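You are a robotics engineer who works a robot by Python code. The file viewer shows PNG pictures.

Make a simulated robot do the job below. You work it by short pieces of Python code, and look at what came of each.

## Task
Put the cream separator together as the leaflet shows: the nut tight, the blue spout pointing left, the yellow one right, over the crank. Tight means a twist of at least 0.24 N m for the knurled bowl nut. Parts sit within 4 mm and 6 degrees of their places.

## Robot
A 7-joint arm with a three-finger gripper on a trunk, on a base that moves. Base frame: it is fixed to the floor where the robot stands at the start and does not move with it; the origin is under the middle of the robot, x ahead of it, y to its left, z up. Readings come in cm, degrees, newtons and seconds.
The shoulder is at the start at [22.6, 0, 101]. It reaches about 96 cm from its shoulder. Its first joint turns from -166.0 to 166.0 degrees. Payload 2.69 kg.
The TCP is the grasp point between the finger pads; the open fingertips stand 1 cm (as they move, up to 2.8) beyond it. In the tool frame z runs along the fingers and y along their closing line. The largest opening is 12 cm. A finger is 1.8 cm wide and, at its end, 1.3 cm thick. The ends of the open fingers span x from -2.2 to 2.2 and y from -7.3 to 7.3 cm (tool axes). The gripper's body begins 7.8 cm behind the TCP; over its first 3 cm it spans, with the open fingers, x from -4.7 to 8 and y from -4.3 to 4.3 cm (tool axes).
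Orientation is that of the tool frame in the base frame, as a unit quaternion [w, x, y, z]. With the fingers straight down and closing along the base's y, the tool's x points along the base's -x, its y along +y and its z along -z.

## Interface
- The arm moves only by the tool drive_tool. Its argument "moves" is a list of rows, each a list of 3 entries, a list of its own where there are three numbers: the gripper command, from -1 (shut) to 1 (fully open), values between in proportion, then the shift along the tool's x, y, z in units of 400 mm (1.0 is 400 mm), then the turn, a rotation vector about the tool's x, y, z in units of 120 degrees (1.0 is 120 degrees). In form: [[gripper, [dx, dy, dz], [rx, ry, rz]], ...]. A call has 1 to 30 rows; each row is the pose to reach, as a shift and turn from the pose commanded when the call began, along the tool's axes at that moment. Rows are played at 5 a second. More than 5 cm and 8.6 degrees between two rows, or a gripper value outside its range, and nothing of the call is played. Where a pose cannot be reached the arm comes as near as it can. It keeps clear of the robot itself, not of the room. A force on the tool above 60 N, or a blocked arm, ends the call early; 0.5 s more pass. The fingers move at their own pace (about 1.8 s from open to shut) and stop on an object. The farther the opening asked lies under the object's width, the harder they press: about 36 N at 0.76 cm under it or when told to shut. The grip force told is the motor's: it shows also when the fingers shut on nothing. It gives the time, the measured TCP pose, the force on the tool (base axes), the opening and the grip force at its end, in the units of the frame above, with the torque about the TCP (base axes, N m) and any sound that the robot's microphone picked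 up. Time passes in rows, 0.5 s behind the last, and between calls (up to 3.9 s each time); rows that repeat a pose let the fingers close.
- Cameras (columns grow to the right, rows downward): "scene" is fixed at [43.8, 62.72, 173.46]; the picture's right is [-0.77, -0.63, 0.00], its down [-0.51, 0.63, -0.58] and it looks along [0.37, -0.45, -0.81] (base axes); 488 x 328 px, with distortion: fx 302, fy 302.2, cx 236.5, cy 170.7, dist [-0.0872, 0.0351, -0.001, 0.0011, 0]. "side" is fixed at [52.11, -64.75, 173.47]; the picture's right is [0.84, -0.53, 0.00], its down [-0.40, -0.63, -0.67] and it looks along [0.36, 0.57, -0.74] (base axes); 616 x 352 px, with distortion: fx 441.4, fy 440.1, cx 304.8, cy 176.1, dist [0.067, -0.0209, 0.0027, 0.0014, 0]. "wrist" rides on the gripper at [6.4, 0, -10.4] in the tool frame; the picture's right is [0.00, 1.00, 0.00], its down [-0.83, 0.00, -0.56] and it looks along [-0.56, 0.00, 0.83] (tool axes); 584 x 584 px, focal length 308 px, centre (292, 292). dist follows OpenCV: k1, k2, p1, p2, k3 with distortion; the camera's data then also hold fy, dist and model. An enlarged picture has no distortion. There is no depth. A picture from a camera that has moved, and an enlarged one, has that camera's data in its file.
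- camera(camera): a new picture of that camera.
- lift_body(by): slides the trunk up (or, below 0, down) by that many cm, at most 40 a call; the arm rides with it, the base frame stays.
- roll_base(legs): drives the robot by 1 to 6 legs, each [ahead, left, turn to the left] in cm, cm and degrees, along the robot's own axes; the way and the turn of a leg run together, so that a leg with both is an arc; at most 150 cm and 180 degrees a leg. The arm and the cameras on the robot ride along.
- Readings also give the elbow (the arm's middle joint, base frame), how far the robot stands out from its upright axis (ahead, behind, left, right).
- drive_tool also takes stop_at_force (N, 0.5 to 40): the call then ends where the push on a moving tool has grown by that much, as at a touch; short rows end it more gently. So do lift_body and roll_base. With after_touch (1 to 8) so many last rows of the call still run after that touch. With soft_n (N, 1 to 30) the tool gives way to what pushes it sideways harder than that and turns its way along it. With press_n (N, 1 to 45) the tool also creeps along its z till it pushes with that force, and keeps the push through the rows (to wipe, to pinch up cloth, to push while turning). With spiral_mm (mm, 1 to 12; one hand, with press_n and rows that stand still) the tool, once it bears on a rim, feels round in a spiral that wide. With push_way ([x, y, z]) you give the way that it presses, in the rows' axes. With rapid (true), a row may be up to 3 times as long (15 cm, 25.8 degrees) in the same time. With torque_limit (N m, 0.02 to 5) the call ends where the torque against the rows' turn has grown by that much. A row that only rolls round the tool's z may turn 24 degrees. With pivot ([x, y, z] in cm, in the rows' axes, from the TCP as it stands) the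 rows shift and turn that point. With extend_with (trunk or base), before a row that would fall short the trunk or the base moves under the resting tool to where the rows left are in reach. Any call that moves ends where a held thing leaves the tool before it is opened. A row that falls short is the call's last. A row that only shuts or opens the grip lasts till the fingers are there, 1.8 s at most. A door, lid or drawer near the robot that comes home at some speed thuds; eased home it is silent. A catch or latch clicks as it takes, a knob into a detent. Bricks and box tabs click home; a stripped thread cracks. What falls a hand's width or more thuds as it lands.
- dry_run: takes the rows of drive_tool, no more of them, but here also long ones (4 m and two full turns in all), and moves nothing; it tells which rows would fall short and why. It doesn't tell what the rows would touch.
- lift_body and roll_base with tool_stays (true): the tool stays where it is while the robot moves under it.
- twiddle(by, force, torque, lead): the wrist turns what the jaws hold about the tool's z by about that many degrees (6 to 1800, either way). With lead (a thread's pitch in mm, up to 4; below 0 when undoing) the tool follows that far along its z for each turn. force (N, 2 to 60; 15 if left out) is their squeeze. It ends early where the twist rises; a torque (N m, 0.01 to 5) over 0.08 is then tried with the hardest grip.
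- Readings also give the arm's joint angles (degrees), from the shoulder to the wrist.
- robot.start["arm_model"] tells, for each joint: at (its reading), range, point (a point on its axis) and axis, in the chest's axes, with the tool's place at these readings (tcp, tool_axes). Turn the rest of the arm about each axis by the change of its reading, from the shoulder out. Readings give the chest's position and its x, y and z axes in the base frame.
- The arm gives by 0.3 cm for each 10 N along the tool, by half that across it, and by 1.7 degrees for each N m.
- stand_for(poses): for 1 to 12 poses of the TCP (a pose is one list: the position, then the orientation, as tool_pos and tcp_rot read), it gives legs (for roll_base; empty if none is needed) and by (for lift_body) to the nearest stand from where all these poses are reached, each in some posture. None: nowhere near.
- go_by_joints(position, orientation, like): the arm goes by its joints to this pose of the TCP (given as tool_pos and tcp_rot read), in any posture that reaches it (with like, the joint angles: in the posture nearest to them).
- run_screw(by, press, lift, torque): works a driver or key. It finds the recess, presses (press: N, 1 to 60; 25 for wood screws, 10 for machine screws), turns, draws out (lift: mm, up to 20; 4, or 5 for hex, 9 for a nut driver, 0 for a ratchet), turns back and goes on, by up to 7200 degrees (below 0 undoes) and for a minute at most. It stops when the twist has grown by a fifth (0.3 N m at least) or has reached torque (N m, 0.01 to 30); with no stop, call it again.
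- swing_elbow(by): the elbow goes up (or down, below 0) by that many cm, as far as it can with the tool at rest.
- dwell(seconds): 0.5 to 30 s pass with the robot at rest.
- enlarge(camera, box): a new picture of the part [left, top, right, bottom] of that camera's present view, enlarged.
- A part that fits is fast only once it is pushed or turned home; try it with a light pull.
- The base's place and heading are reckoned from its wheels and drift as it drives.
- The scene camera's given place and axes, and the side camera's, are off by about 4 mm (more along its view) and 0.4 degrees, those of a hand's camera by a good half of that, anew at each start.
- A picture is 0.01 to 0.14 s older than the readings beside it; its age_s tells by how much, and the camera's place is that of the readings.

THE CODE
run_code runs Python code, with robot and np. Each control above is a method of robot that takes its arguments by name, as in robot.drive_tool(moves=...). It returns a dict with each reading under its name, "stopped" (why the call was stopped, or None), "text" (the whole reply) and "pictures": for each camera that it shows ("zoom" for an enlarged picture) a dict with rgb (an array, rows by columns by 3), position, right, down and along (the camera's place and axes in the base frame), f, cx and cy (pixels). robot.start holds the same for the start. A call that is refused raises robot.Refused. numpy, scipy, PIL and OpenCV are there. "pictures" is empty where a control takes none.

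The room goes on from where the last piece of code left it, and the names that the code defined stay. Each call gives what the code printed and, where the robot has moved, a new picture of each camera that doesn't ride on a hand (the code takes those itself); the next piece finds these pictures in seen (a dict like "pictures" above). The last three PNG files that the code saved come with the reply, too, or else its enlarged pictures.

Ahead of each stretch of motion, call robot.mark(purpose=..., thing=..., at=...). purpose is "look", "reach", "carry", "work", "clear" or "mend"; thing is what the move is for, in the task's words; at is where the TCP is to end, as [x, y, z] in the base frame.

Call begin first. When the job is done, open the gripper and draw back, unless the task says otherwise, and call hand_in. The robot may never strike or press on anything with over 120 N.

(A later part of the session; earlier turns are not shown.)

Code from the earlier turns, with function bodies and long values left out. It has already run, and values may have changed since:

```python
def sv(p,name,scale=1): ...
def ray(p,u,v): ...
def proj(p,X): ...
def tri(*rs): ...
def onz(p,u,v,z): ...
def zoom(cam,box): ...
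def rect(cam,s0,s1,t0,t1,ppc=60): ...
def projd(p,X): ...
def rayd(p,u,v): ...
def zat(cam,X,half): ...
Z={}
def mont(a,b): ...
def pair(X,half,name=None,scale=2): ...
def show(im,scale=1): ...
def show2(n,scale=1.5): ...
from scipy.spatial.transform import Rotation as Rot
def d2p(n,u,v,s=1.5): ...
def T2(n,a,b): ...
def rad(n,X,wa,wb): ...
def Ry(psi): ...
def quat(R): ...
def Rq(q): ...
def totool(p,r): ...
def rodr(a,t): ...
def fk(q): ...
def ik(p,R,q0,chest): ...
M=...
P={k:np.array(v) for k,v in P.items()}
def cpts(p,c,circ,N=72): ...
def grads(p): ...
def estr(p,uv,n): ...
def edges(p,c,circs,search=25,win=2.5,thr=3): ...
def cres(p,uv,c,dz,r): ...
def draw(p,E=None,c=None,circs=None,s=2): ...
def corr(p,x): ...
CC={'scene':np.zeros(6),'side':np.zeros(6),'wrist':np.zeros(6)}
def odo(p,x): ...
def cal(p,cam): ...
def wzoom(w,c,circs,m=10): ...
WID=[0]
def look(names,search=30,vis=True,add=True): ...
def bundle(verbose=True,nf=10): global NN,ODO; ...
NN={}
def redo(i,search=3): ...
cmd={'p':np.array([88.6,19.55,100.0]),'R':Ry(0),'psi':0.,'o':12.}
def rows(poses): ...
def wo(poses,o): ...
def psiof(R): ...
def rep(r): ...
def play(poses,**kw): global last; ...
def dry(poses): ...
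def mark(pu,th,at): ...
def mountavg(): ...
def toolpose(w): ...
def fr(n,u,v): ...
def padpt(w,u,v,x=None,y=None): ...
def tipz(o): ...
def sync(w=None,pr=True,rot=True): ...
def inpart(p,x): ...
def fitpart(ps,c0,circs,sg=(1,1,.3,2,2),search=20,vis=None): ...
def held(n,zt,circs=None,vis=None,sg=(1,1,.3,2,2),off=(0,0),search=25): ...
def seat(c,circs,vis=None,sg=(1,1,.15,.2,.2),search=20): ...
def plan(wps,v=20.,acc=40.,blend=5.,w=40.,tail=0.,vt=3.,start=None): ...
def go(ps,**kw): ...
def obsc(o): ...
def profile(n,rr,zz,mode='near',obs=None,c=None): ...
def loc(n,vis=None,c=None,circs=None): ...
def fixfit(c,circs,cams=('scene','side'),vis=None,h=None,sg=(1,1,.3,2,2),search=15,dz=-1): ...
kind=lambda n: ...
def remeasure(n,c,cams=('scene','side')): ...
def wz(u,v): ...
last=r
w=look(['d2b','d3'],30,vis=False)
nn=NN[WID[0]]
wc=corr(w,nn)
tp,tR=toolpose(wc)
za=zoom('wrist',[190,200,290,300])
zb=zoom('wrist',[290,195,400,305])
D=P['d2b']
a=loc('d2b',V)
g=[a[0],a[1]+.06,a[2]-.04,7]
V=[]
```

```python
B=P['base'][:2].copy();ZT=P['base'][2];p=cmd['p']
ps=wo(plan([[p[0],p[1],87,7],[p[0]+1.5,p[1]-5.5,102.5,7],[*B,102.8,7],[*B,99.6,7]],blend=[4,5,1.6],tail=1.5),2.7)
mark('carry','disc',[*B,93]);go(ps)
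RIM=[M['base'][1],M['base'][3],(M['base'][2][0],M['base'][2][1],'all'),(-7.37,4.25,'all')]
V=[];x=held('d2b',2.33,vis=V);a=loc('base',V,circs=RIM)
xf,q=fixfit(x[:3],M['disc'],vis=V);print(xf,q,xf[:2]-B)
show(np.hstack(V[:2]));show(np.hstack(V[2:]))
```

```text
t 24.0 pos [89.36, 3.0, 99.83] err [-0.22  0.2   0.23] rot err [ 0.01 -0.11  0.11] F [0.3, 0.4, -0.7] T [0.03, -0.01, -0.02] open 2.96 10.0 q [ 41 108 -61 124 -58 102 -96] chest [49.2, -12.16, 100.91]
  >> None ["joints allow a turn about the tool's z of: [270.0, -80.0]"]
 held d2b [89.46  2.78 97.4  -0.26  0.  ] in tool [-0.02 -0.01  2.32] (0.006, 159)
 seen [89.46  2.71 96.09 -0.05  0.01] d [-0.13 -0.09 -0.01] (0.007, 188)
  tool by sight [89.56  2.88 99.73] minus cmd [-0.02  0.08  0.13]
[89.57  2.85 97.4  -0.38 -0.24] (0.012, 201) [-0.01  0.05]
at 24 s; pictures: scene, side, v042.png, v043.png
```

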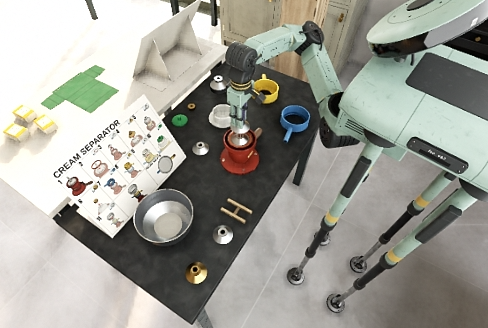

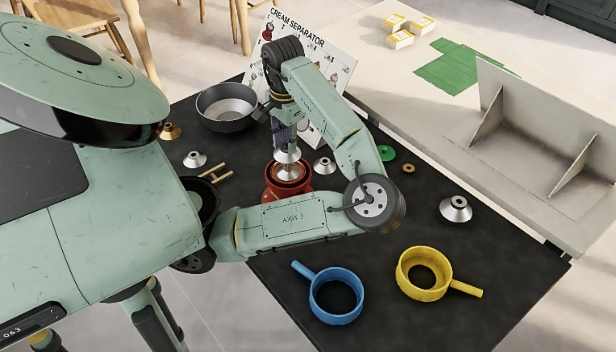

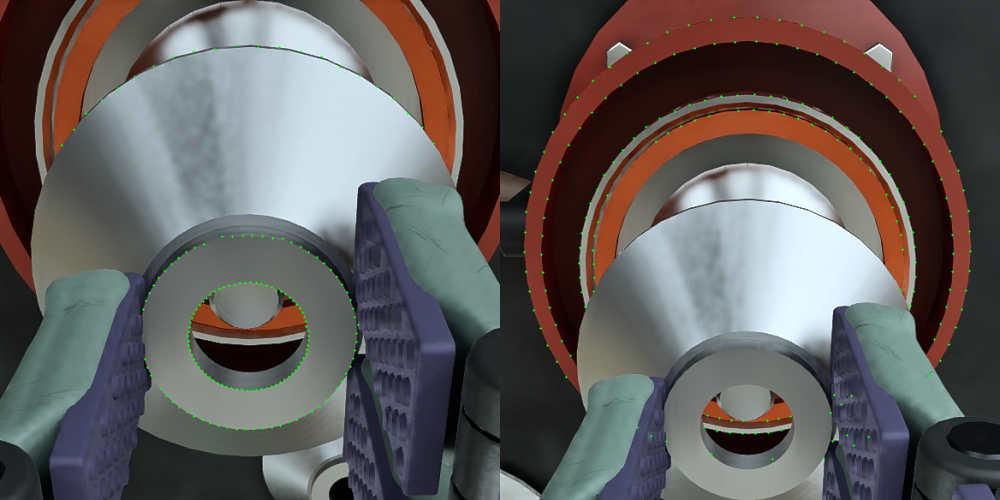

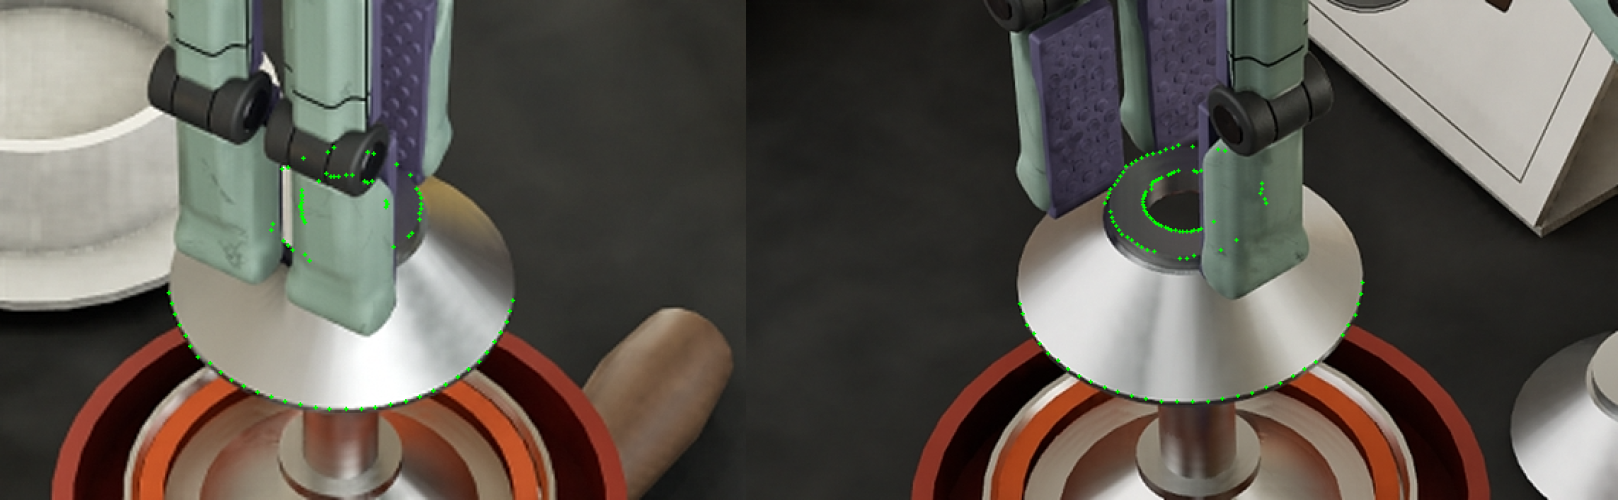

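```python
cmd['p']=a;g=[a[0],a[1]-.06,92.7,7]
def down(g,o,f=3.5,v=2.4):
    p=cmd['p'];r=go(wo(plan([[g[0],g[1],p[2]-.6,g[3]],g],v=v,acc=15,blend=.3),o),stop_at_force=f)
    cmd['p'][:2]=g[:2];return r
down(g,2.7)
V=[];x=held('d2b',2.33,vis=V);a=loc('base',V,circs=RIM)
show(np.hstack(V[:2]),1.4)
```

```text
t 27.8 pos [89.39, 2.99, 93.12] err [0. 0. 0.] rot err [ 0.01 -0.11  0.11] F [0.3, 0.1, 0.8] T [-0.02, -0.03, -0.02] open 2.96 11.1 q [ 42 103 -68 130 -66  97 -95] chest [49.19, -12.16, 100.91]
  >> stopped in row 16: the force on the tool changed by as much as was asked; the commanded pose now lies on the row's line, as far along as the tool got ["joints allow a turn about the tool's z of: [270.0, -80.0]", "stopped in row 16: the force on the tool changed by as much as was asked; the commanded pose now lies on the row's line, as far along as the tool got"]
 held d2b [89.51  2.65 90.89 -0.14 -0.18] in tool [-0.02 -0.01  2.33] (0.005, 114)
 seen [89.52  2.72 96.2  -0.09  0.01] d [-0.07 -0.08  0.1 ] (0.007, 202)
  tool by sight [89.55  2.75 93.12] minus cmd [-0.01 -0.07  0.  ]
at 28 s; pictures: scene, side, v044.png
```

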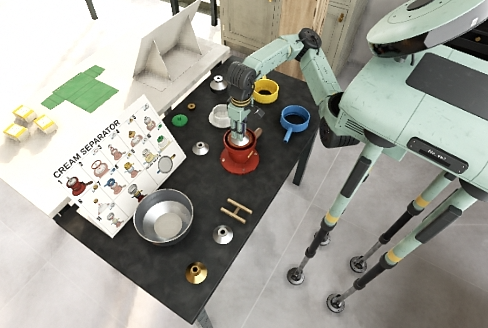

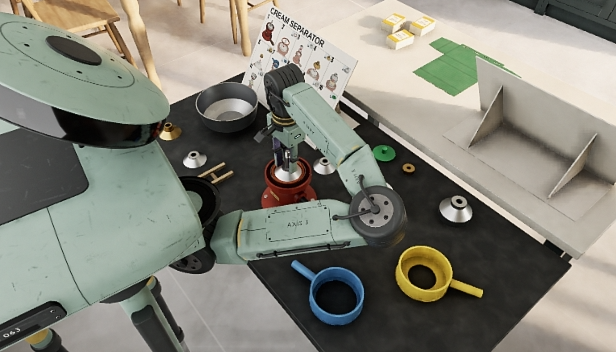

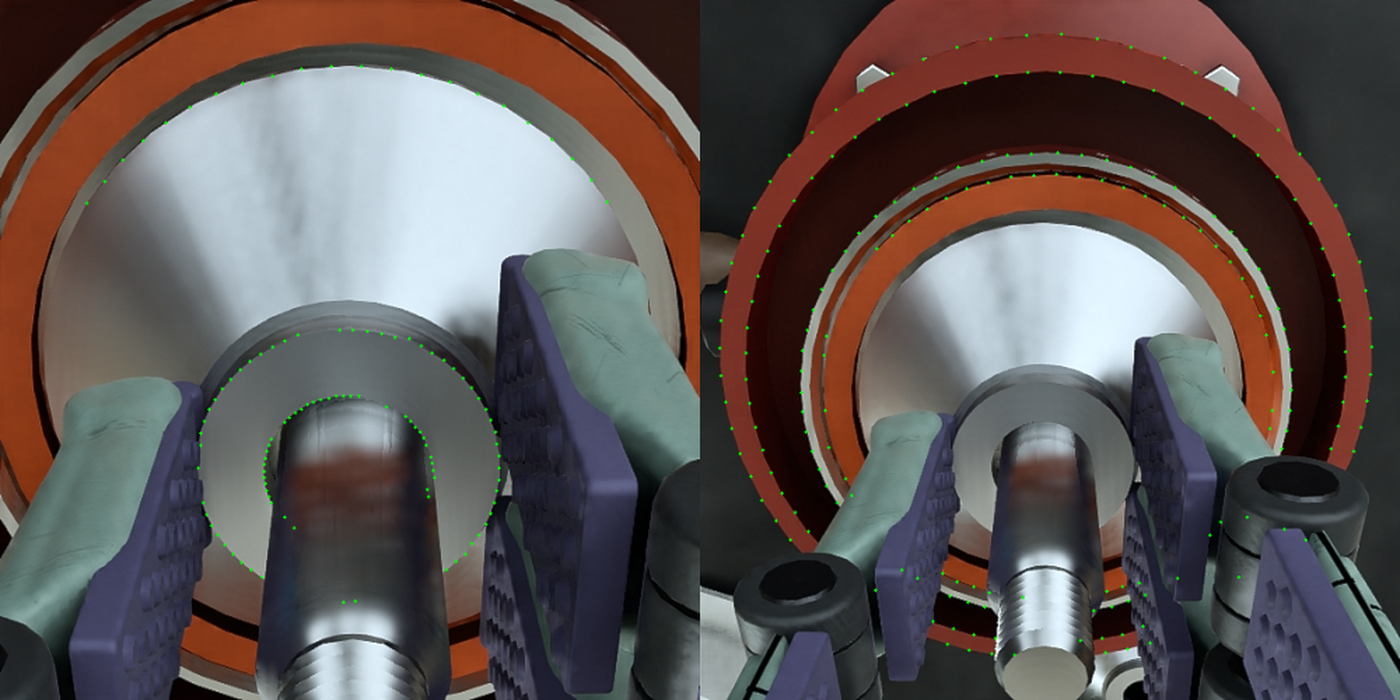

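```python
def release(thing,o,zup,hold=1):
    p=cmd['p'];mark('clear',thing,[p[0],p[1],zup]);return [[*p,cmd['psi'],o]]*hold
cmd['p']=a;p=cmd['p'].copy();D=P['d1']
mark('clear','disc',[p[0],p[1],100]);go([[*p,7,4.2]]+wo(plan([[p[0],p[1],100,7]]),4.2))
mark('reach','disc',[D[0],D[1],80.7])
go(wo(plan([[p[0]-1,p[1]+2.5,101,7],[D[0]+3,D[1]-6,95,7],[D[0],D[1],88,7],[D[0],D[1],82.1,7]],blend=[2.5,8,4],tail=1),4.2))
V=[];a=loc('d1',V);xf,q=fixfit(np.r_[B,90.7],M['disc'],vis=V);print(xf,q);show(np.hstack(V),.75)
```

```text
t 29.6 pos [89.39, 2.96, 100.06] err [-0.16  0.21  0.06] rot err [ 0.01 -0.11  0.11] F [-0.3, 0.7, -0.1] T [0.0, 0.01, 0.0] open 4.22 0.1 q [ 41 108 -60 123 -58 103 -96] chest [49.19, -12.16, 100.91]
  >> None ["joints allow a turn about the tool's z of: [270.0, -80.0]"]
t 32.8 pos [73.53, 32.39, 82.15] err [0.04 0.34 0.05] rot err [-0.1  -0.24  0.11] F [-0.7, -0.1, -0.3] T [-0.01, -0.02, 0.0] open 4.22 0.2 q [-17 101 -91 110 -80  85 -60] chest [49.43, -12.07, 100.95]
  >> None ["joints allow a turn about the tool's z of: [240.0, -110.0]"]
 seen [73.59 32.01 78.41 -0.02 -0.  ] d [ 0.1  -0.04  0.05] (0.004, 160)
  tool by sight [73.61 32.11 82.08] minus cmd [ 0.12  0.06 -0.02]
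[89.58  2.73 90.78 -0.18 -0.28] (0.007, 237)
at 33 s; pictures: scene, side, v045.png
```

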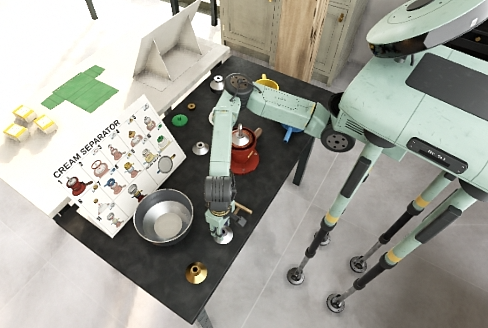

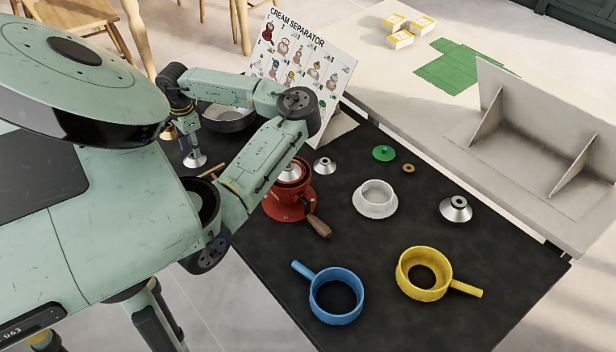

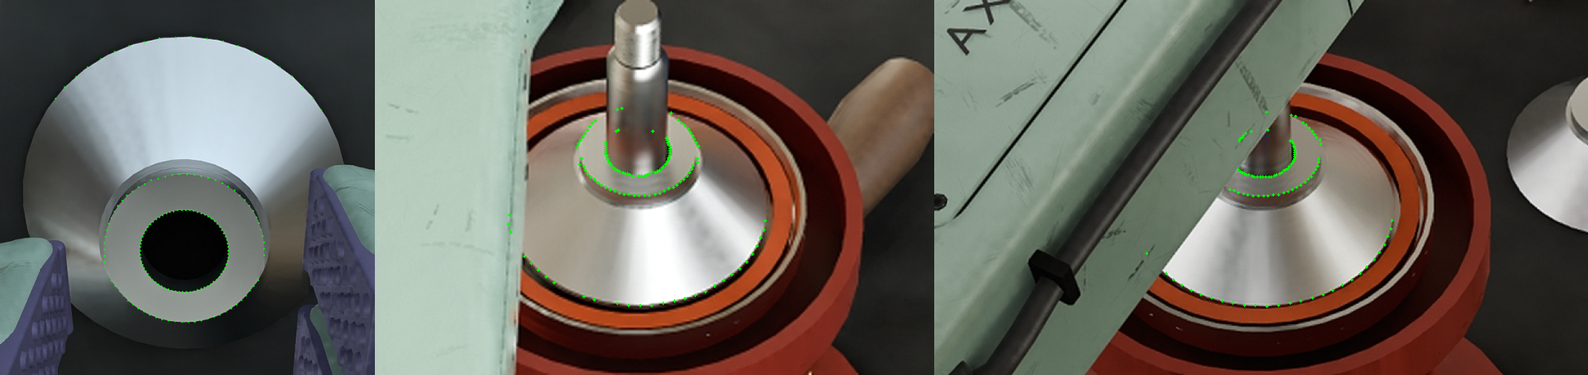

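```python
print(last['elbow'])
def grasp(n,thing,dz,oo,oc,psi=7,xy=None):
    D=P[n];xy=D[:2] if xy is None else xy;g=[xy[0],xy[1],D[2]+dz,psi];mark('reach',thing,g)
    return go(wo(plan([g],v=4,acc=15),oo)+[g+[oc]]*2)
cmd['p']=a;r=grasp('d1','disc',2.29,4.2,2.7);x=held('d1',2.33)
assert 2.85<r['opening']<3.1 and r['finger_force']>6
p=cmd['p']
ps=wo(plan([[p[0],p[1],86,7],[84,13,102.5,7],[*B,102.8,7],[*B,99.6,7]],blend=[4,6,1.6],tail=1.5),2.7)
mark('carry','disc',[*B,93.8]);go(ps)
V=[];x=held('d1',2.33,vis=V);a=loc('base',V,circs=RIM)
xf,q=fixfit(x[:3],M['disc']);print(xf,q,xf[:2]-B)
show(np.hstack(V[:2]))
```

```text
[91.95, 1.57, 108.05]
t 35.0 pos [73.3, 32.37, 80.69] err [-0.19  0.32  0.03] rot err [ 0.01 -0.11  0.11] F [-0.4, 0.8, 2.8] T [-0.01, -0.03, -0.03] open 3.01 10.4 q [-17 100 -92 111 -81  84 -60] chest [49.42, -12.08, 100.96]
  >> None ['mean force: [0.12, -0.41, 2.01]', "joints allow a turn about the tool's z of: [240.0, -110.0]"]
 held d1 [73.57 32.06 78.31 -0.15  0.01] in tool [-0.01  0.03  2.32] (0.003, 166)
t 38.8 pos [89.24, 2.98, 99.75] err [-0.34  0.18  0.15] rot err [ 0.01 -0.11  0.11] F [0.2, -0.4, -0.3] T [0.0, -0.02, 0.03] open 3.01 9.5 q [ 41 108 -61 124 -59 102 -96] chest [49.32, -12.04, 100.96]
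  >> None ["joints allow a turn about the tool's z of: [270.0, -80.0]"]
 held d1 [89.49  2.83 97.39 -0.26  0.18] in tool [-0.01  0.03  2.31] (0.006, 161)
 seen [89.59  2.75 96.14 -0.06 -0.01] d [ 0.01 -0.05  0.03] (0.008, 187)
  tool by sight [89.47  2.83 99.67] minus cmd [-0.11  0.03  0.07]
[89.47  2.85 97.34 -0.29 -0.18] (0.009, 196) [-0.11  0.05]
at 39 s; pictures: scene, side, v046.png
```

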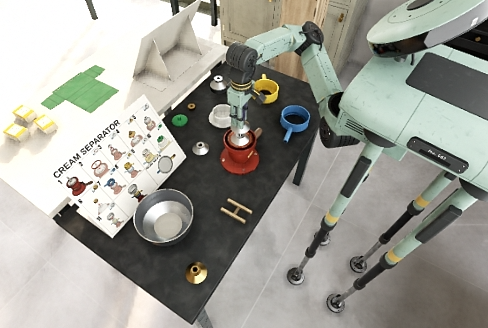

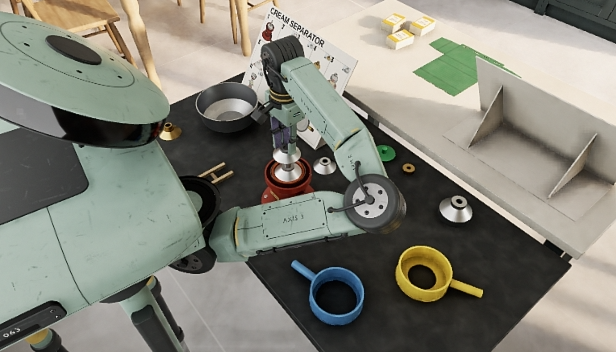

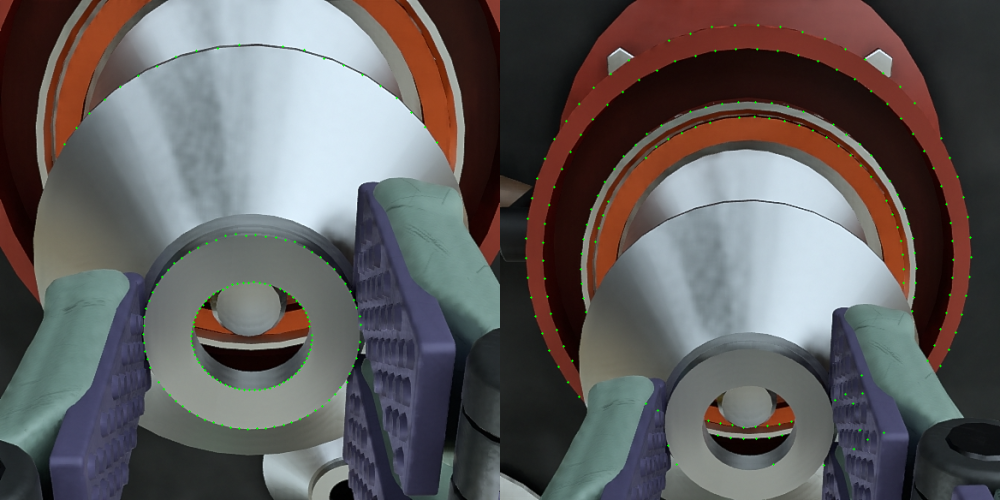

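```python
cmd['p']=a;down([a[0]+.10,a[1]-.02,93.4,7],2.7)
a=loc('base',circs=RIM);x=held('d1',2.32);print('hub top',a[2]-2.32)
assert a[2]-2.32<91.7
cmd['p']=a;p=a.copy();D=P['d3']
mark('clear','disc',[p[0],p[1],97]);go([[*p,7,4.2]])
mark('reach','disc',[D[0],D[1],80.7])
go(wo(plan([[p[0],p[1],101.5,7],[D[0]-4,D[1]-1.5,101,7],[D[0],D[1],94,7],[D[0],D[1],82.1,7]],blend=[2.2,5,4],tail=1),4.2)) if False else None
# clearance of the hand camera (tool x up to ~10 cm, 7.8+ cm behind the TCP) from the separator at the third disc
for psi in (7,-40,-70,60):
    cam=np.r_[D[:2],80.7]+Ry(psi)@[10,0,-11];print(psi,cam,np.linalg.norm(cam[:2]-B))
Z['g']=pair(cmd['p']+[-3,0,8],11);show2('g')
```

```text
t 42.3 pos [89.37, 2.95, 93.81] err [0. 0. 0.] rot err [ 0.01 -0.11  0.11] F [-0.2, 0.5, 0.4] T [0.0, -0.04, -0.02] open 3.01 10.0 q [ 42 104 -67 129 -65  98 -95] chest [49.32, -12.04, 100.96]
  >> stopped in row 14: the force on the tool changed by as much as was asked; the commanded pose now lies on the row's line, as far along as the tool got ["joints allow a turn about the tool's z of: [270.0, -80.0]", "stopped in row 14: the force on the tool changed by as much as was asked; the commanded pose now lies on the row's line, as far along as the tool got"]
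 seen [89.57  2.77 96.09 -0.07  0.01] d [-0.01 -0.03 -0.02] (0.008, 214)
  tool by sight [89.54  2.7  93.82] minus cmd [-0.03 -0.11  0.01]
 held d1 [89.55  2.71 91.46 -0.23 -0.2 ] in tool [-0.02  0.04  2.34] (0.004, 125)
hub top 91.49866734109281
t 42.8 pos [89.36, 2.95, 93.8] err [-0.18  0.25 -0.02] rot err [ 0.01 -0.11  0.11] F [-0.2, 1.0, -0.5] T [-0.01, 0.03, 0.0] open 4.22 0.1 q [ 42 104 -67 129 -65  98 -95] chest [49.32, -12.04, 100.96]
  >> None ['mean force: [0.05, -0.11, 0.12]', "joints allow a turn about the tool's z of: [270.0, -80.0]"]
7 [95.73  7.53 91.7 ] 7.7622709114008925
-40 [98.   15.18 91.7 ] 14.969924937499274
-70 [102.24  18.15  91.7 ] 19.894434613120776
60 [100.66   0.09  91.7 ] 11.404757091606387
at 43 s; pictures: scene, side, v047.png
```

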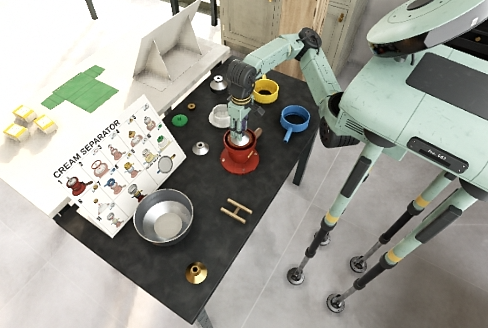

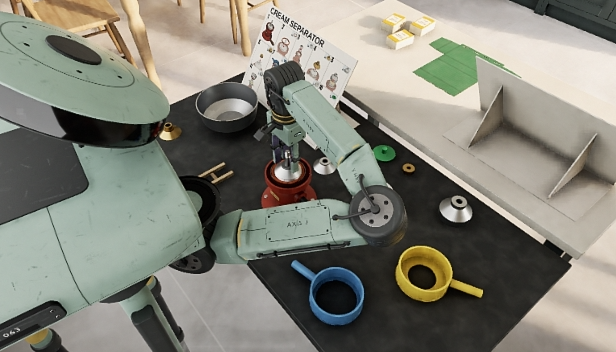

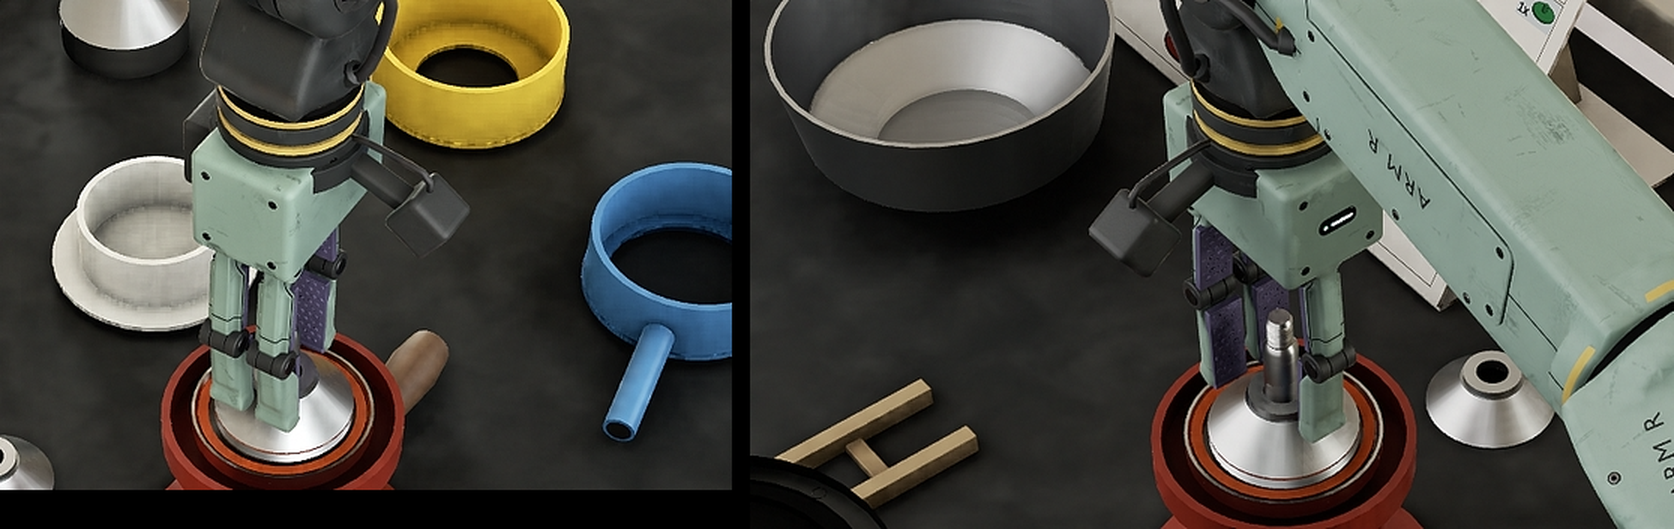

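```python
p=cmd['p'].copy();D=P['d3']
mark('reach','disc',[D[0],D[1],80.7])
go(wo(plan([[p[0],p[1],101.5,7],[D[0]-4,D[1]-1.5,101,-5],[D[0],D[1],94,-10],[D[0],D[1],82.1,-10]],blend=[2.2,5,4],tail=1),4.2))
V=[];a=loc('d3',V);xf,q=fixfit(np.r_[B,91.48],M['disc'],vis=V);print(xf,q);show(np.hstack(V),.75)
```

```text
t 45.9 pos [105.49, 9.0, 82.18] err [-0.17  0.25  0.08] rot err [-0.12 -0.1   0.02] F [0.1, -0.4, -0.1] T [0.02, 0.01, -0.02] open 4.22 0.0 q [ 26  97 -89 101 -83  90 -95] chest [49.33, -12.04, 100.96]
  >> None ["joints allow a turn about the tool's z of: [270.0, -70.0]"]
 seen [105.58   8.7   78.41  -0.01  -0.  ] d [-0.08 -0.05  0.01] (0.004, 157)
  tool by sight [105.75   8.92  82.16] minus cmd [0.09 0.17 0.06]
[89.55  2.72 91.49 -0.22 -0.34] (0.01, 263)
at 46 s; pictures: scene, side, v048.png
```

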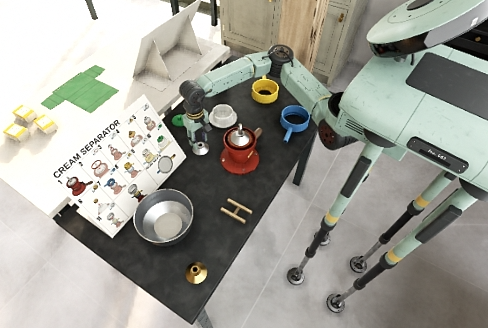

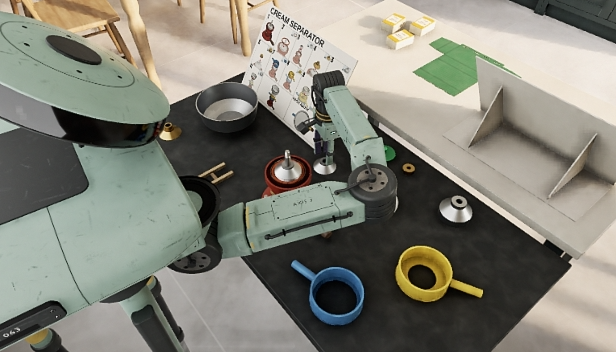

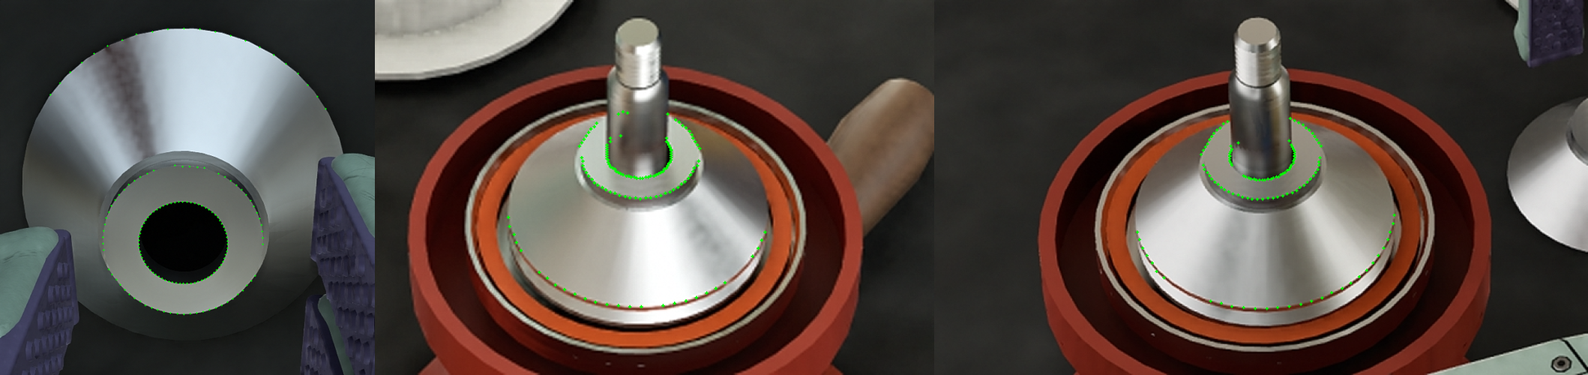

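```python
cmd['p']=a;r=grasp('d3','disc',2.31,4.2,2.7,psi=-10);x=held('d3',2.33)
assert 2.85<r['opening']<3.1 and r['finger_force']>6
p=cmd['p']
ps=wo(plan([[p[0],p[1],90,-10],[p[0]-3,p[1]-1,102.5,-4],[*B,102.8,7],[*B,99.6,7]],blend=[4,4,1.6],tail=1.5),2.7)
mark('carry','disc',[*B,94.5]);go(ps)
V=[];x=held('d3',2.33,vis=V);a=loc('base',V,circs=RIM)
xf,q=fixfit(x[:3],M['disc']);print(xf,q,xf[:2]-B)
show(np.hstack(V[:2]))
```

```text
t 48.1 pos [105.45, 8.8, 80.73] err [-0.21  0.05  0.02] rot err [ 0.1  -0.12  0.13] F [-0.2, -0.2, 2.7] T [0.01, -0.01, -0.01] open 2.95 10.2 q [ 27  96 -90 102 -84  88 -95] chest [49.31, -12.04, 100.97]
  >> None ['mean force: [-0.33, -0.29, 2.36]', "joints allow a turn about the tool's z of: [270.0, -70.0]"]
 held d3 [105.61   8.65  78.41  -0.1   -0.12] in tool [-0.01  0.02  2.32] (0.004, 164)
t 51.4 pos [89.48, 2.84, 99.62] err [-0.1   0.04  0.02] rot err [-0.21 -0.24 -0.23] F [0.4, 1.4, -0.7] T [0.01, -0.01, 0.02] open 2.95 9.6 q [ 41 108 -61 124 -59 102 -96] chest [49.33, -12.04, 100.98]
  >> None ["joints allow a turn about the tool's z of: [270.0, -80.0]"]
 held d3 [89.58  2.73 97.12 -0.41 -0.4 ] in tool [-0.01  0.02  2.32] (0.006, 159)
 seen [89.59  2.8  96.01 -0.04 -0.01] d [ 0.01  0.01 -0.09] (0.006, 194)
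  tool by sight [89.55  2.7  99.54] minus cmd [-0.04 -0.09 -0.06]
[89.58  2.71 97.21 -0.6  -0.55] (0.008, 186) [ 0.   -0.09]
at 51 s; pictures: scene, side, v049.png
```

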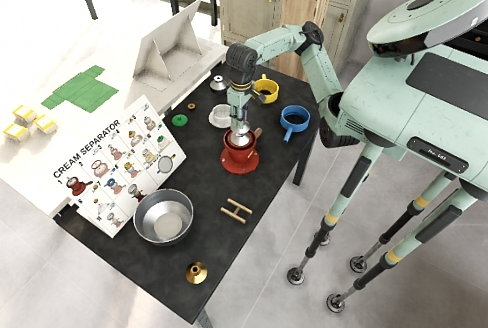

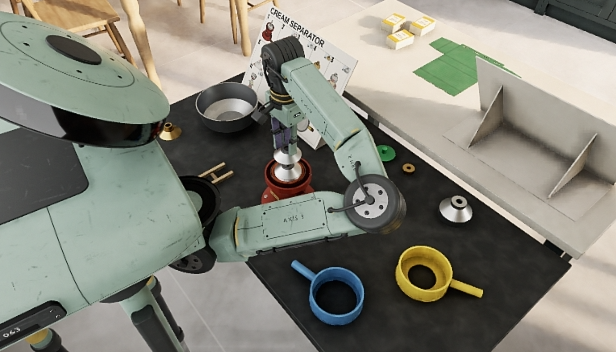

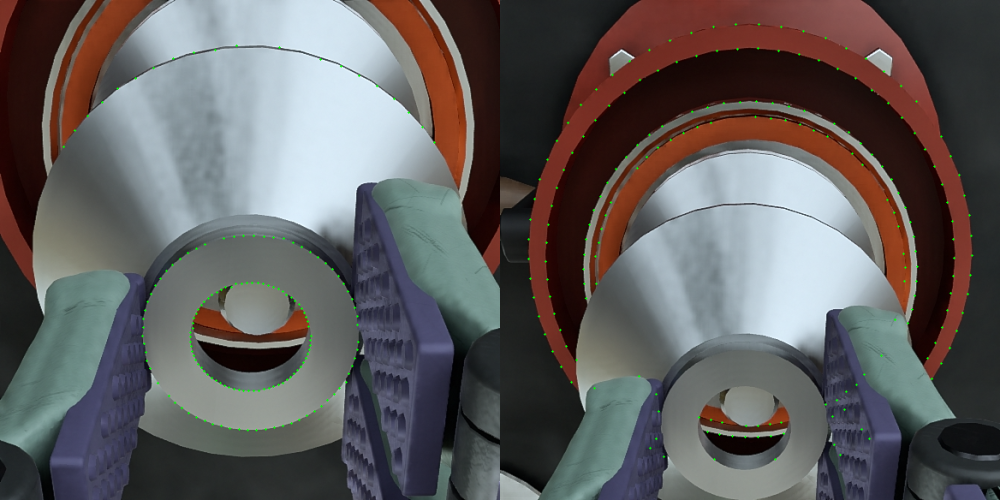

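```python
cmd['p']=a;down([a[0],a[1]+.10,94.1,7],2.7)
a=loc('base',circs=RIM);x=held('d3',2.32);print('hub top',a[2]-2.32)
assert a[2]-2.32<92.4
cmd['p']=a;p=a.copy();D=P['brass']
mark('clear','disc',[p[0],p[1],100]);go([[*p,7,4.]]+wo(plan([[p[0],p[1],100,7]]),4.))
mark('reach','brass top disc',[D[0],D[1],81.2])
go(wo(plan([[p[0]-1,p[1]+2.5,101,7],[D[0]+2.5,D[1]-7,96,15],[D[0],D[1],89,15],[D[0],D[1],83.2,15]],blend=[2.5,8,4],tail=1),4.))
print(last['elbow'])
V=[];a=loc('brass',V);xf,q=fixfit(np.r_[B,92.18],M['disc'],vis=V);print(xf,q);show(np.hstack(V),.75)
```

```text
t 54.6 pos [89.3, 3.05, 94.57] err [0. 0. 0.] rot err [-0.21 -0.24 -0.23] F [0.1, -1.0, 0.2] T [-0.03, -0.02, 0.0] open 2.95 9.8 q [ 41 104 -67 128 -64  99 -95] chest [49.32, -12.04, 100.97]
  >> stopped in row 13: the force on the tool changed by as much as was asked; the commanded pose now lies on the row's line, as far along as the tool got ["joints allow a turn about the tool's z of: [270.0, -80.0]", "stopped in row 13: the force on the tool changed by as much as was asked; the commanded pose now lies on the row's line, as far along as the tool got"]
 seen [89.6   2.74 95.98 -0.07 -0.02] d [ 0.02 -0.06 -0.12] (0.006, 206)
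  tool by sight [89.54  2.86 94.53] minus cmd [-0.01  0.06 -0.04]
 held d3 [89.58  2.82 92.06 -0.53  0.08] in tool [-0.02  0.02  2.35] (0.006, 126)
hub top 92.206473739834
t 56.2 pos [89.41, 3.03, 99.96] err [-0.13  0.17 -0.04] rot err [-0.21 -0.24 -0.23] F [-0.7, -0.1, -0.3] T [0.01, -0.01, 0.0] open 4.01 0.0 q [ 40 108 -60 123 -59 103 -96] chest [49.32, -12.04, 100.98]
  >> None ["joints allow a turn about the tool's z of: [270.0, -80.0]"]
t 60.3 pos [71.69, 47.86, 83.14] err [ 0.11  0.31 -0.06] rot err [-0.23 -0.03 -0.3 ] F [-0.2, 0.4, -0.2] T [0.01, -0.02, 0.0] open 4.01 0.0 q [-41 101 -95  75 -78  88 -79] chest [49.33, -12.03, 100.95]
  >> None ["joints allow a turn about the tool's z of: [260.0, -90.0]"]
[83.63, 13.8, 107.28]
 seen [71.7  47.7  79.45 -0.01  0.01] d [ 0.11  0.15 -0.01] (0.004, 155)
  tool by sight [71.73 47.52 83.08] minus cmd [ 0.15 -0.03 -0.12]
[89.74  3.2  91.76  0.35 -0.08] (0.01, 161)
at 60 s; pictures: scene, side, v050.png
```

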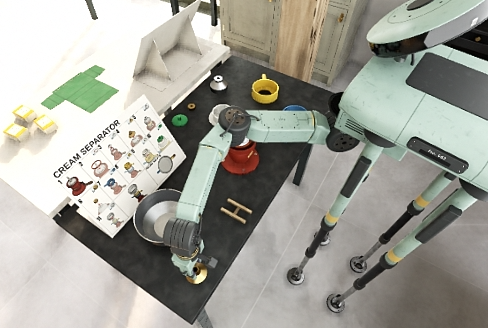

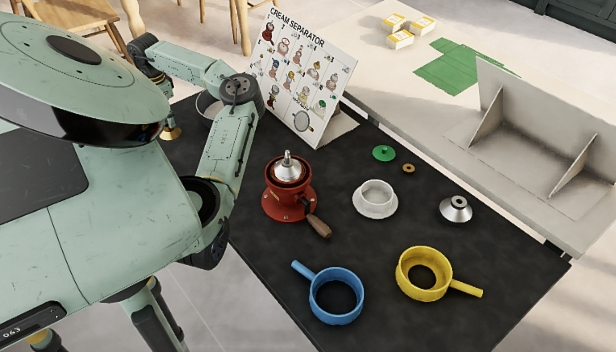

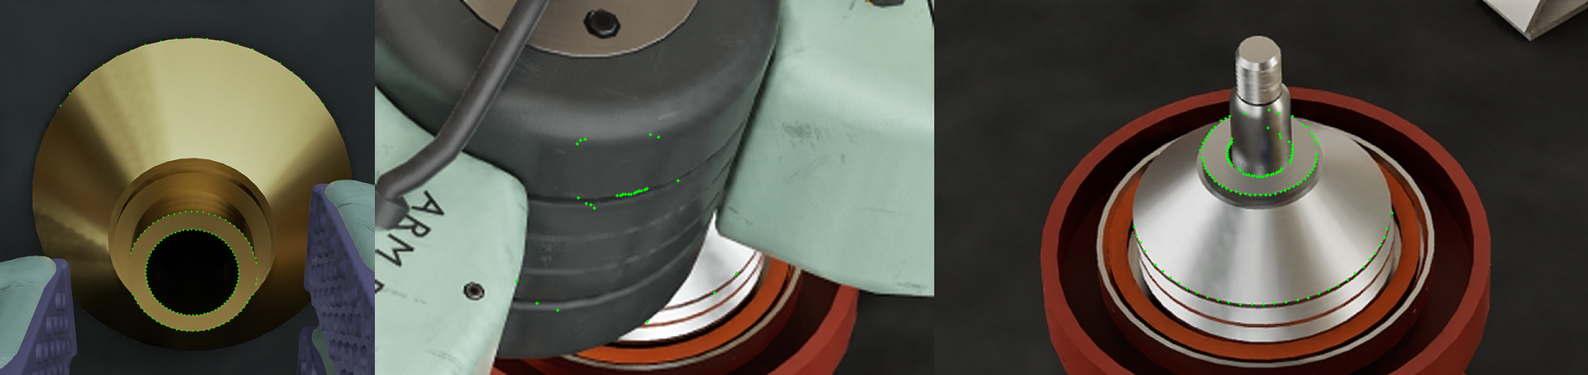

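```python
cmd['p']=a;r=grasp('brass','brass top disc',1.82,4.,2.0,psi=15);x=held('brass',1.82)
assert 2.1<r['opening']<2.5 and r['finger_force']>5
p=cmd['p']
ps=wo(plan([[p[0],p[1],87,15],[82,20,103.2,7],[*B,103.4,7],[*B,100.2,7]],blend=[4,8,1.6],tail=1.5),2.0)
mark('carry','brass top disc',[*B,95.8]);go(ps)
V=[];x=held('brass',1.82,vis=V);a=loc('base',V,circs=RIM)
xf,q=fixfit(x[:3],M['brass']);print(xf,q,xf[:2]-B)
show(np.hstack(V[:2]))
```

```text
t 62.5 pos [71.49, 47.59, 81.26] err [-0.09  0.04 -0.02] rot err [-0.21 -0.14  0.17] F [-0.4, 0.4, 0.1] T [-0.08, -0.02, -0.01] open 2.3 11.0 q [-41  99 -96  76 -80  87 -79] chest [49.32, -12.04, 100.95]
  >> None ['mean force: [-0.21, -0.04, 0.14]', "joints allow a turn about the tool's z of: [260.0, -90.0]"]
 held brass [71.6  47.57 79.44 -0.15 -0.07] in tool [-0.03  0.05  1.78] (0.003, 166)
t 66.9 pos [89.3, 2.95, 100.3] err [-0.28  0.15  0.1 ] rot err [-0.11 -0.12 -0.  ] F [0.7, -0.5, -1.5] T [-0.01, -0.01, -0.03] open 2.3 10.6 q [ 40 106 -60 123 -59 105 -95] chest [49.33, -12.04, 101.01]
  >> None ["joints allow a turn about the tool's z of: [270.0, -80.0]"]
 held brass [89.52  2.69 98.59 -0.09 -0.01] in tool [-0.03  0.05  1.76] (0.006, 162)
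 seen [89.57  2.68 96.15 -0.04 -0.02] d [-0.01 -0.12  0.05] (0.008, 196)
  tool by sight [ 89.51   2.76 100.3 ] minus cmd [-0.08 -0.04  0.1 ]
[89.56  2.83 98.46 -0.19 -0.12] (0.011, 200) [-0.02  0.03]
at 67 s; pictures: scene, side, v051.png
```

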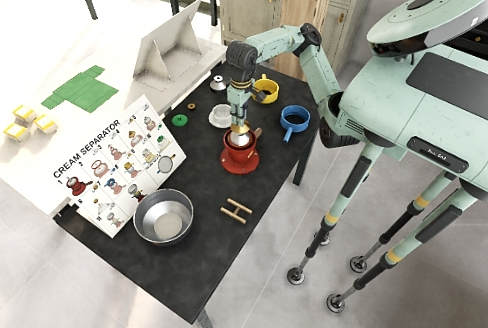

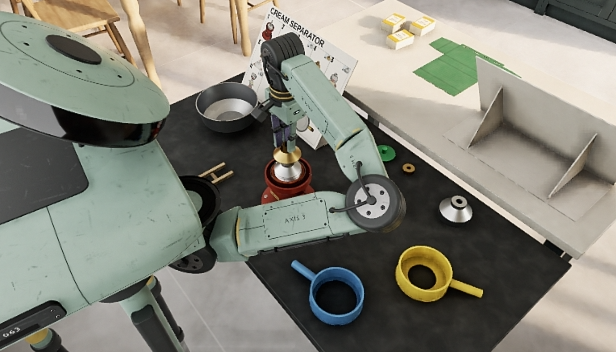

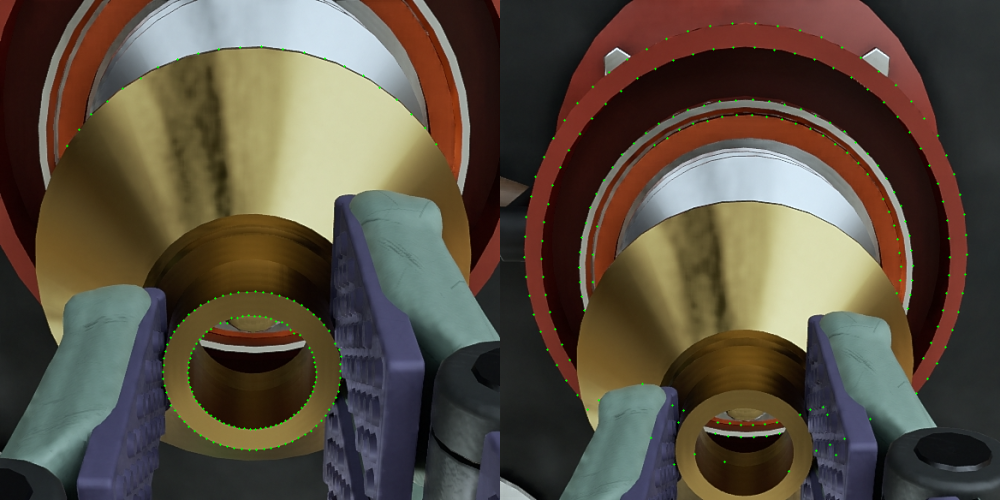

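```python
cmd['p']=a;down([a[0]+.04,a[1]+.01,95.4,7],2.0)
a=loc('base',circs=RIM);x=held('brass',1.78);print('top',a[2]-1.78)
assert a[2]-1.78<94.2
cmd['p']=a;p=a.copy();D=P['hood']
mark('clear','brass top disc',[p[0],p[1],100]);go([[*p,7,5.2]]+wo(plan([[p[0],p[1],99.8,7]]),5.2))
mark('reach','bowl hood',[D[0],D[1],83.8])
go(wo(plan([[p[0]+2,p[1]-1.5,100.8,5],[D[0]-5,D[1]+4,97,-35],[D[0],D[1],91,-40],[D[0],D[1],85.9,-40]],blend=[2.5,8,4],tail=1),5.2))
V=[];a=loc('hood',V);xf,q=fixfit(np.r_[B,94.0],M['brass'],vis=V);print(xf,q);show(np.hstack(V),.75)
```

```text
t 69.8 pos [89.46, 3.0, 95.79] err [0. 0. 0.] rot err [-0.11 -0.12 -0.  ] F [0.5, -0.4, -1.6] T [-0.03, 0.0, 0.01] open 2.3 10.9 q [ 40 103 -64 128 -64 101 -94] chest [49.33, -12.04, 101.01]
  >> stopped in row 11: the force on the tool changed by as much as was asked; the commanded pose now lies on the row's line, as far along as the tool got ["joints allow a turn about the tool's z of: [270.0, -80.0]", "stopped in row 11: the force on the tool changed by as much as was asked; the commanded pose now lies on the row's line, as far along as the tool got"]
 seen [89.47  2.78 96.06 -0.05  0.01] d [-0.11 -0.02 -0.04] (0.007, 205)
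  tool by sight [89.54  2.81 95.77] minus cmd [-0.01  0.04 -0.02]
 held brass [89.45  2.85 94.01 -0.1   0.35] in tool [-0.03  0.05  1.72] (0.006, 139)
top 93.99020976420975
t 71.5 pos [89.24, 2.98, 99.88] err [-0.3   0.17  0.08] rot err [-0.11 -0.12 -0.  ] F [-0.2, 0.4, -0.8] T [0.0, -0.01, 0.03] open 5.15 0.1 q [ 41 109 -61 124 -58 101 -97] chest [49.27, -12.08, 101.13]
  >> None ["joints allow a turn about the tool's z of: [270.0, -80.0]"]
t 75.5 pos [124.93, -25.2, 86.0] err [-0.24 -0.09  0.1 ] rot err [-0.04 -0.11 -0.35] F [0.9, 0.8, 0.1] T [-0.01, 0.03, -0.01] open 5.15 0.0 q [  38   98  -89   54  -84   95 -124] chest [49.41, -11.9, 101.1]
  >> None ["joints allow a turn about the tool's z of: [300.0, -40.0]"]
 seen [124.93 -25.32  82.19   0.02   0.05] d [-0.24 -0.2   0.06] (0.009, 159)
  tool by sight [125.18 -25.21  86.05] minus cmd [ 0.01 -0.1   0.15]
[89.59  2.86 93.95 -0.26 -0.36] (0.012, 259)
at 76 s; pictures: scene, side, v052.png
```

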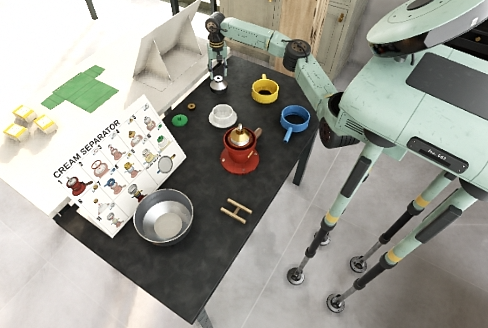

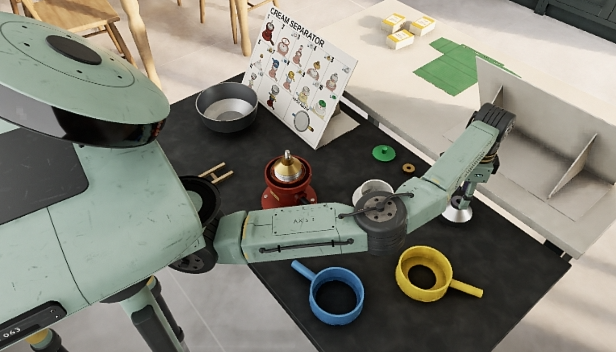

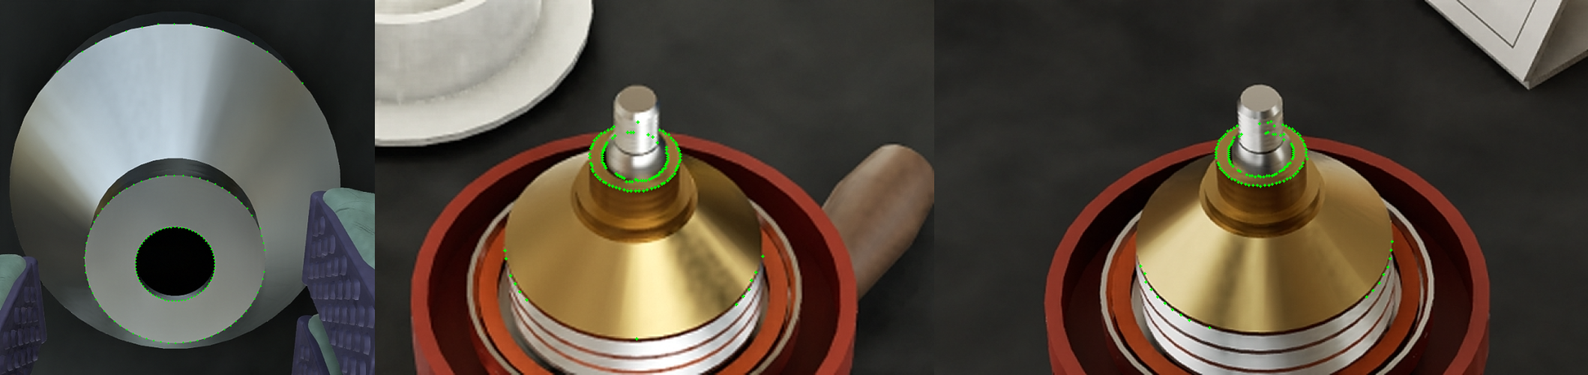

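```python
cmd['p']=a;r=grasp('hood','bowl hood',1.72,5.2,3.45,psi=-40);x=held('hood',1.72)
assert 3.6<r['opening']<4.0 and r['finger_force']>8
p=cmd['p']
ps=wo(plan([[p[0],p[1],90,-40],[102,-7,105.8,-12],[*B,105.8,0],[*B,99.0,0]],blend=[4,8,2],tail=1.5),3.45)
mark('carry','bowl hood',[*B,96.4]);go(ps)
V=[];x=held('hood',1.72,vis=V);a=loc('base',V,circs=RIM[:3])
xf,q=fixfit(x[:3],M['hood'],vis=V);print(xf,q,xf[:2]-B)
show(np.hstack(V[:2]));show(np.hstack(V[2:]))
```

```text
t 77.9 pos [124.93, -24.82, 83.93] err [-0.24  0.29  0.08] rot err [-0.04 -0.11 -0.35] F [-0.9, 0.2, 0.6] T [-0.05, 0.03, 0.0] open 3.87 14.0 q [  39   96  -90   55  -85   94 -123] chest [49.4, -11.9, 101.1]
  >> None ['mean force: [-0.22, 0.07, -0.01]', "joints allow a turn about the tool's z of: [300.0, -40.0]"]
 held hood [124.96 -25.25  82.3    0.01   0.25] in tool [-0.17 -0.    1.81] (0.008, 163)
t 82.4 pos [89.43, 3.17, 98.95] err [-0.15  0.37 -0.05] rot err [ 0.11 -0.11 -0.34] F [0.4, 0.0, -1.0] T [0.03, -0.01, 0.02] open 3.87 14.0 q [ 42 110 -63 124 -58  99 -90] chest [49.41, -11.9, 101.11]
  >> None ["joints allow a turn about the tool's z of: [270.0, -90.0]"]
 held hood [89.6   2.93 97.11 -0.06  0.05] in tool [-0.18 -0.01  1.8 ] (0.008, 155)
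 seen [89.47  2.78 96.07 -0.02  0.  ] d [-0.11 -0.02 -0.03] (0.006, 134)
  tool by sight [89.53  2.95 98.94] minus cmd [-0.05  0.15 -0.06]
[89.68  2.93 97.13 -0.3  -0.23] (0.011, 231) [0.1  0.14]
at 82 s; pictures: scene, side, v053.png, v054.png
```

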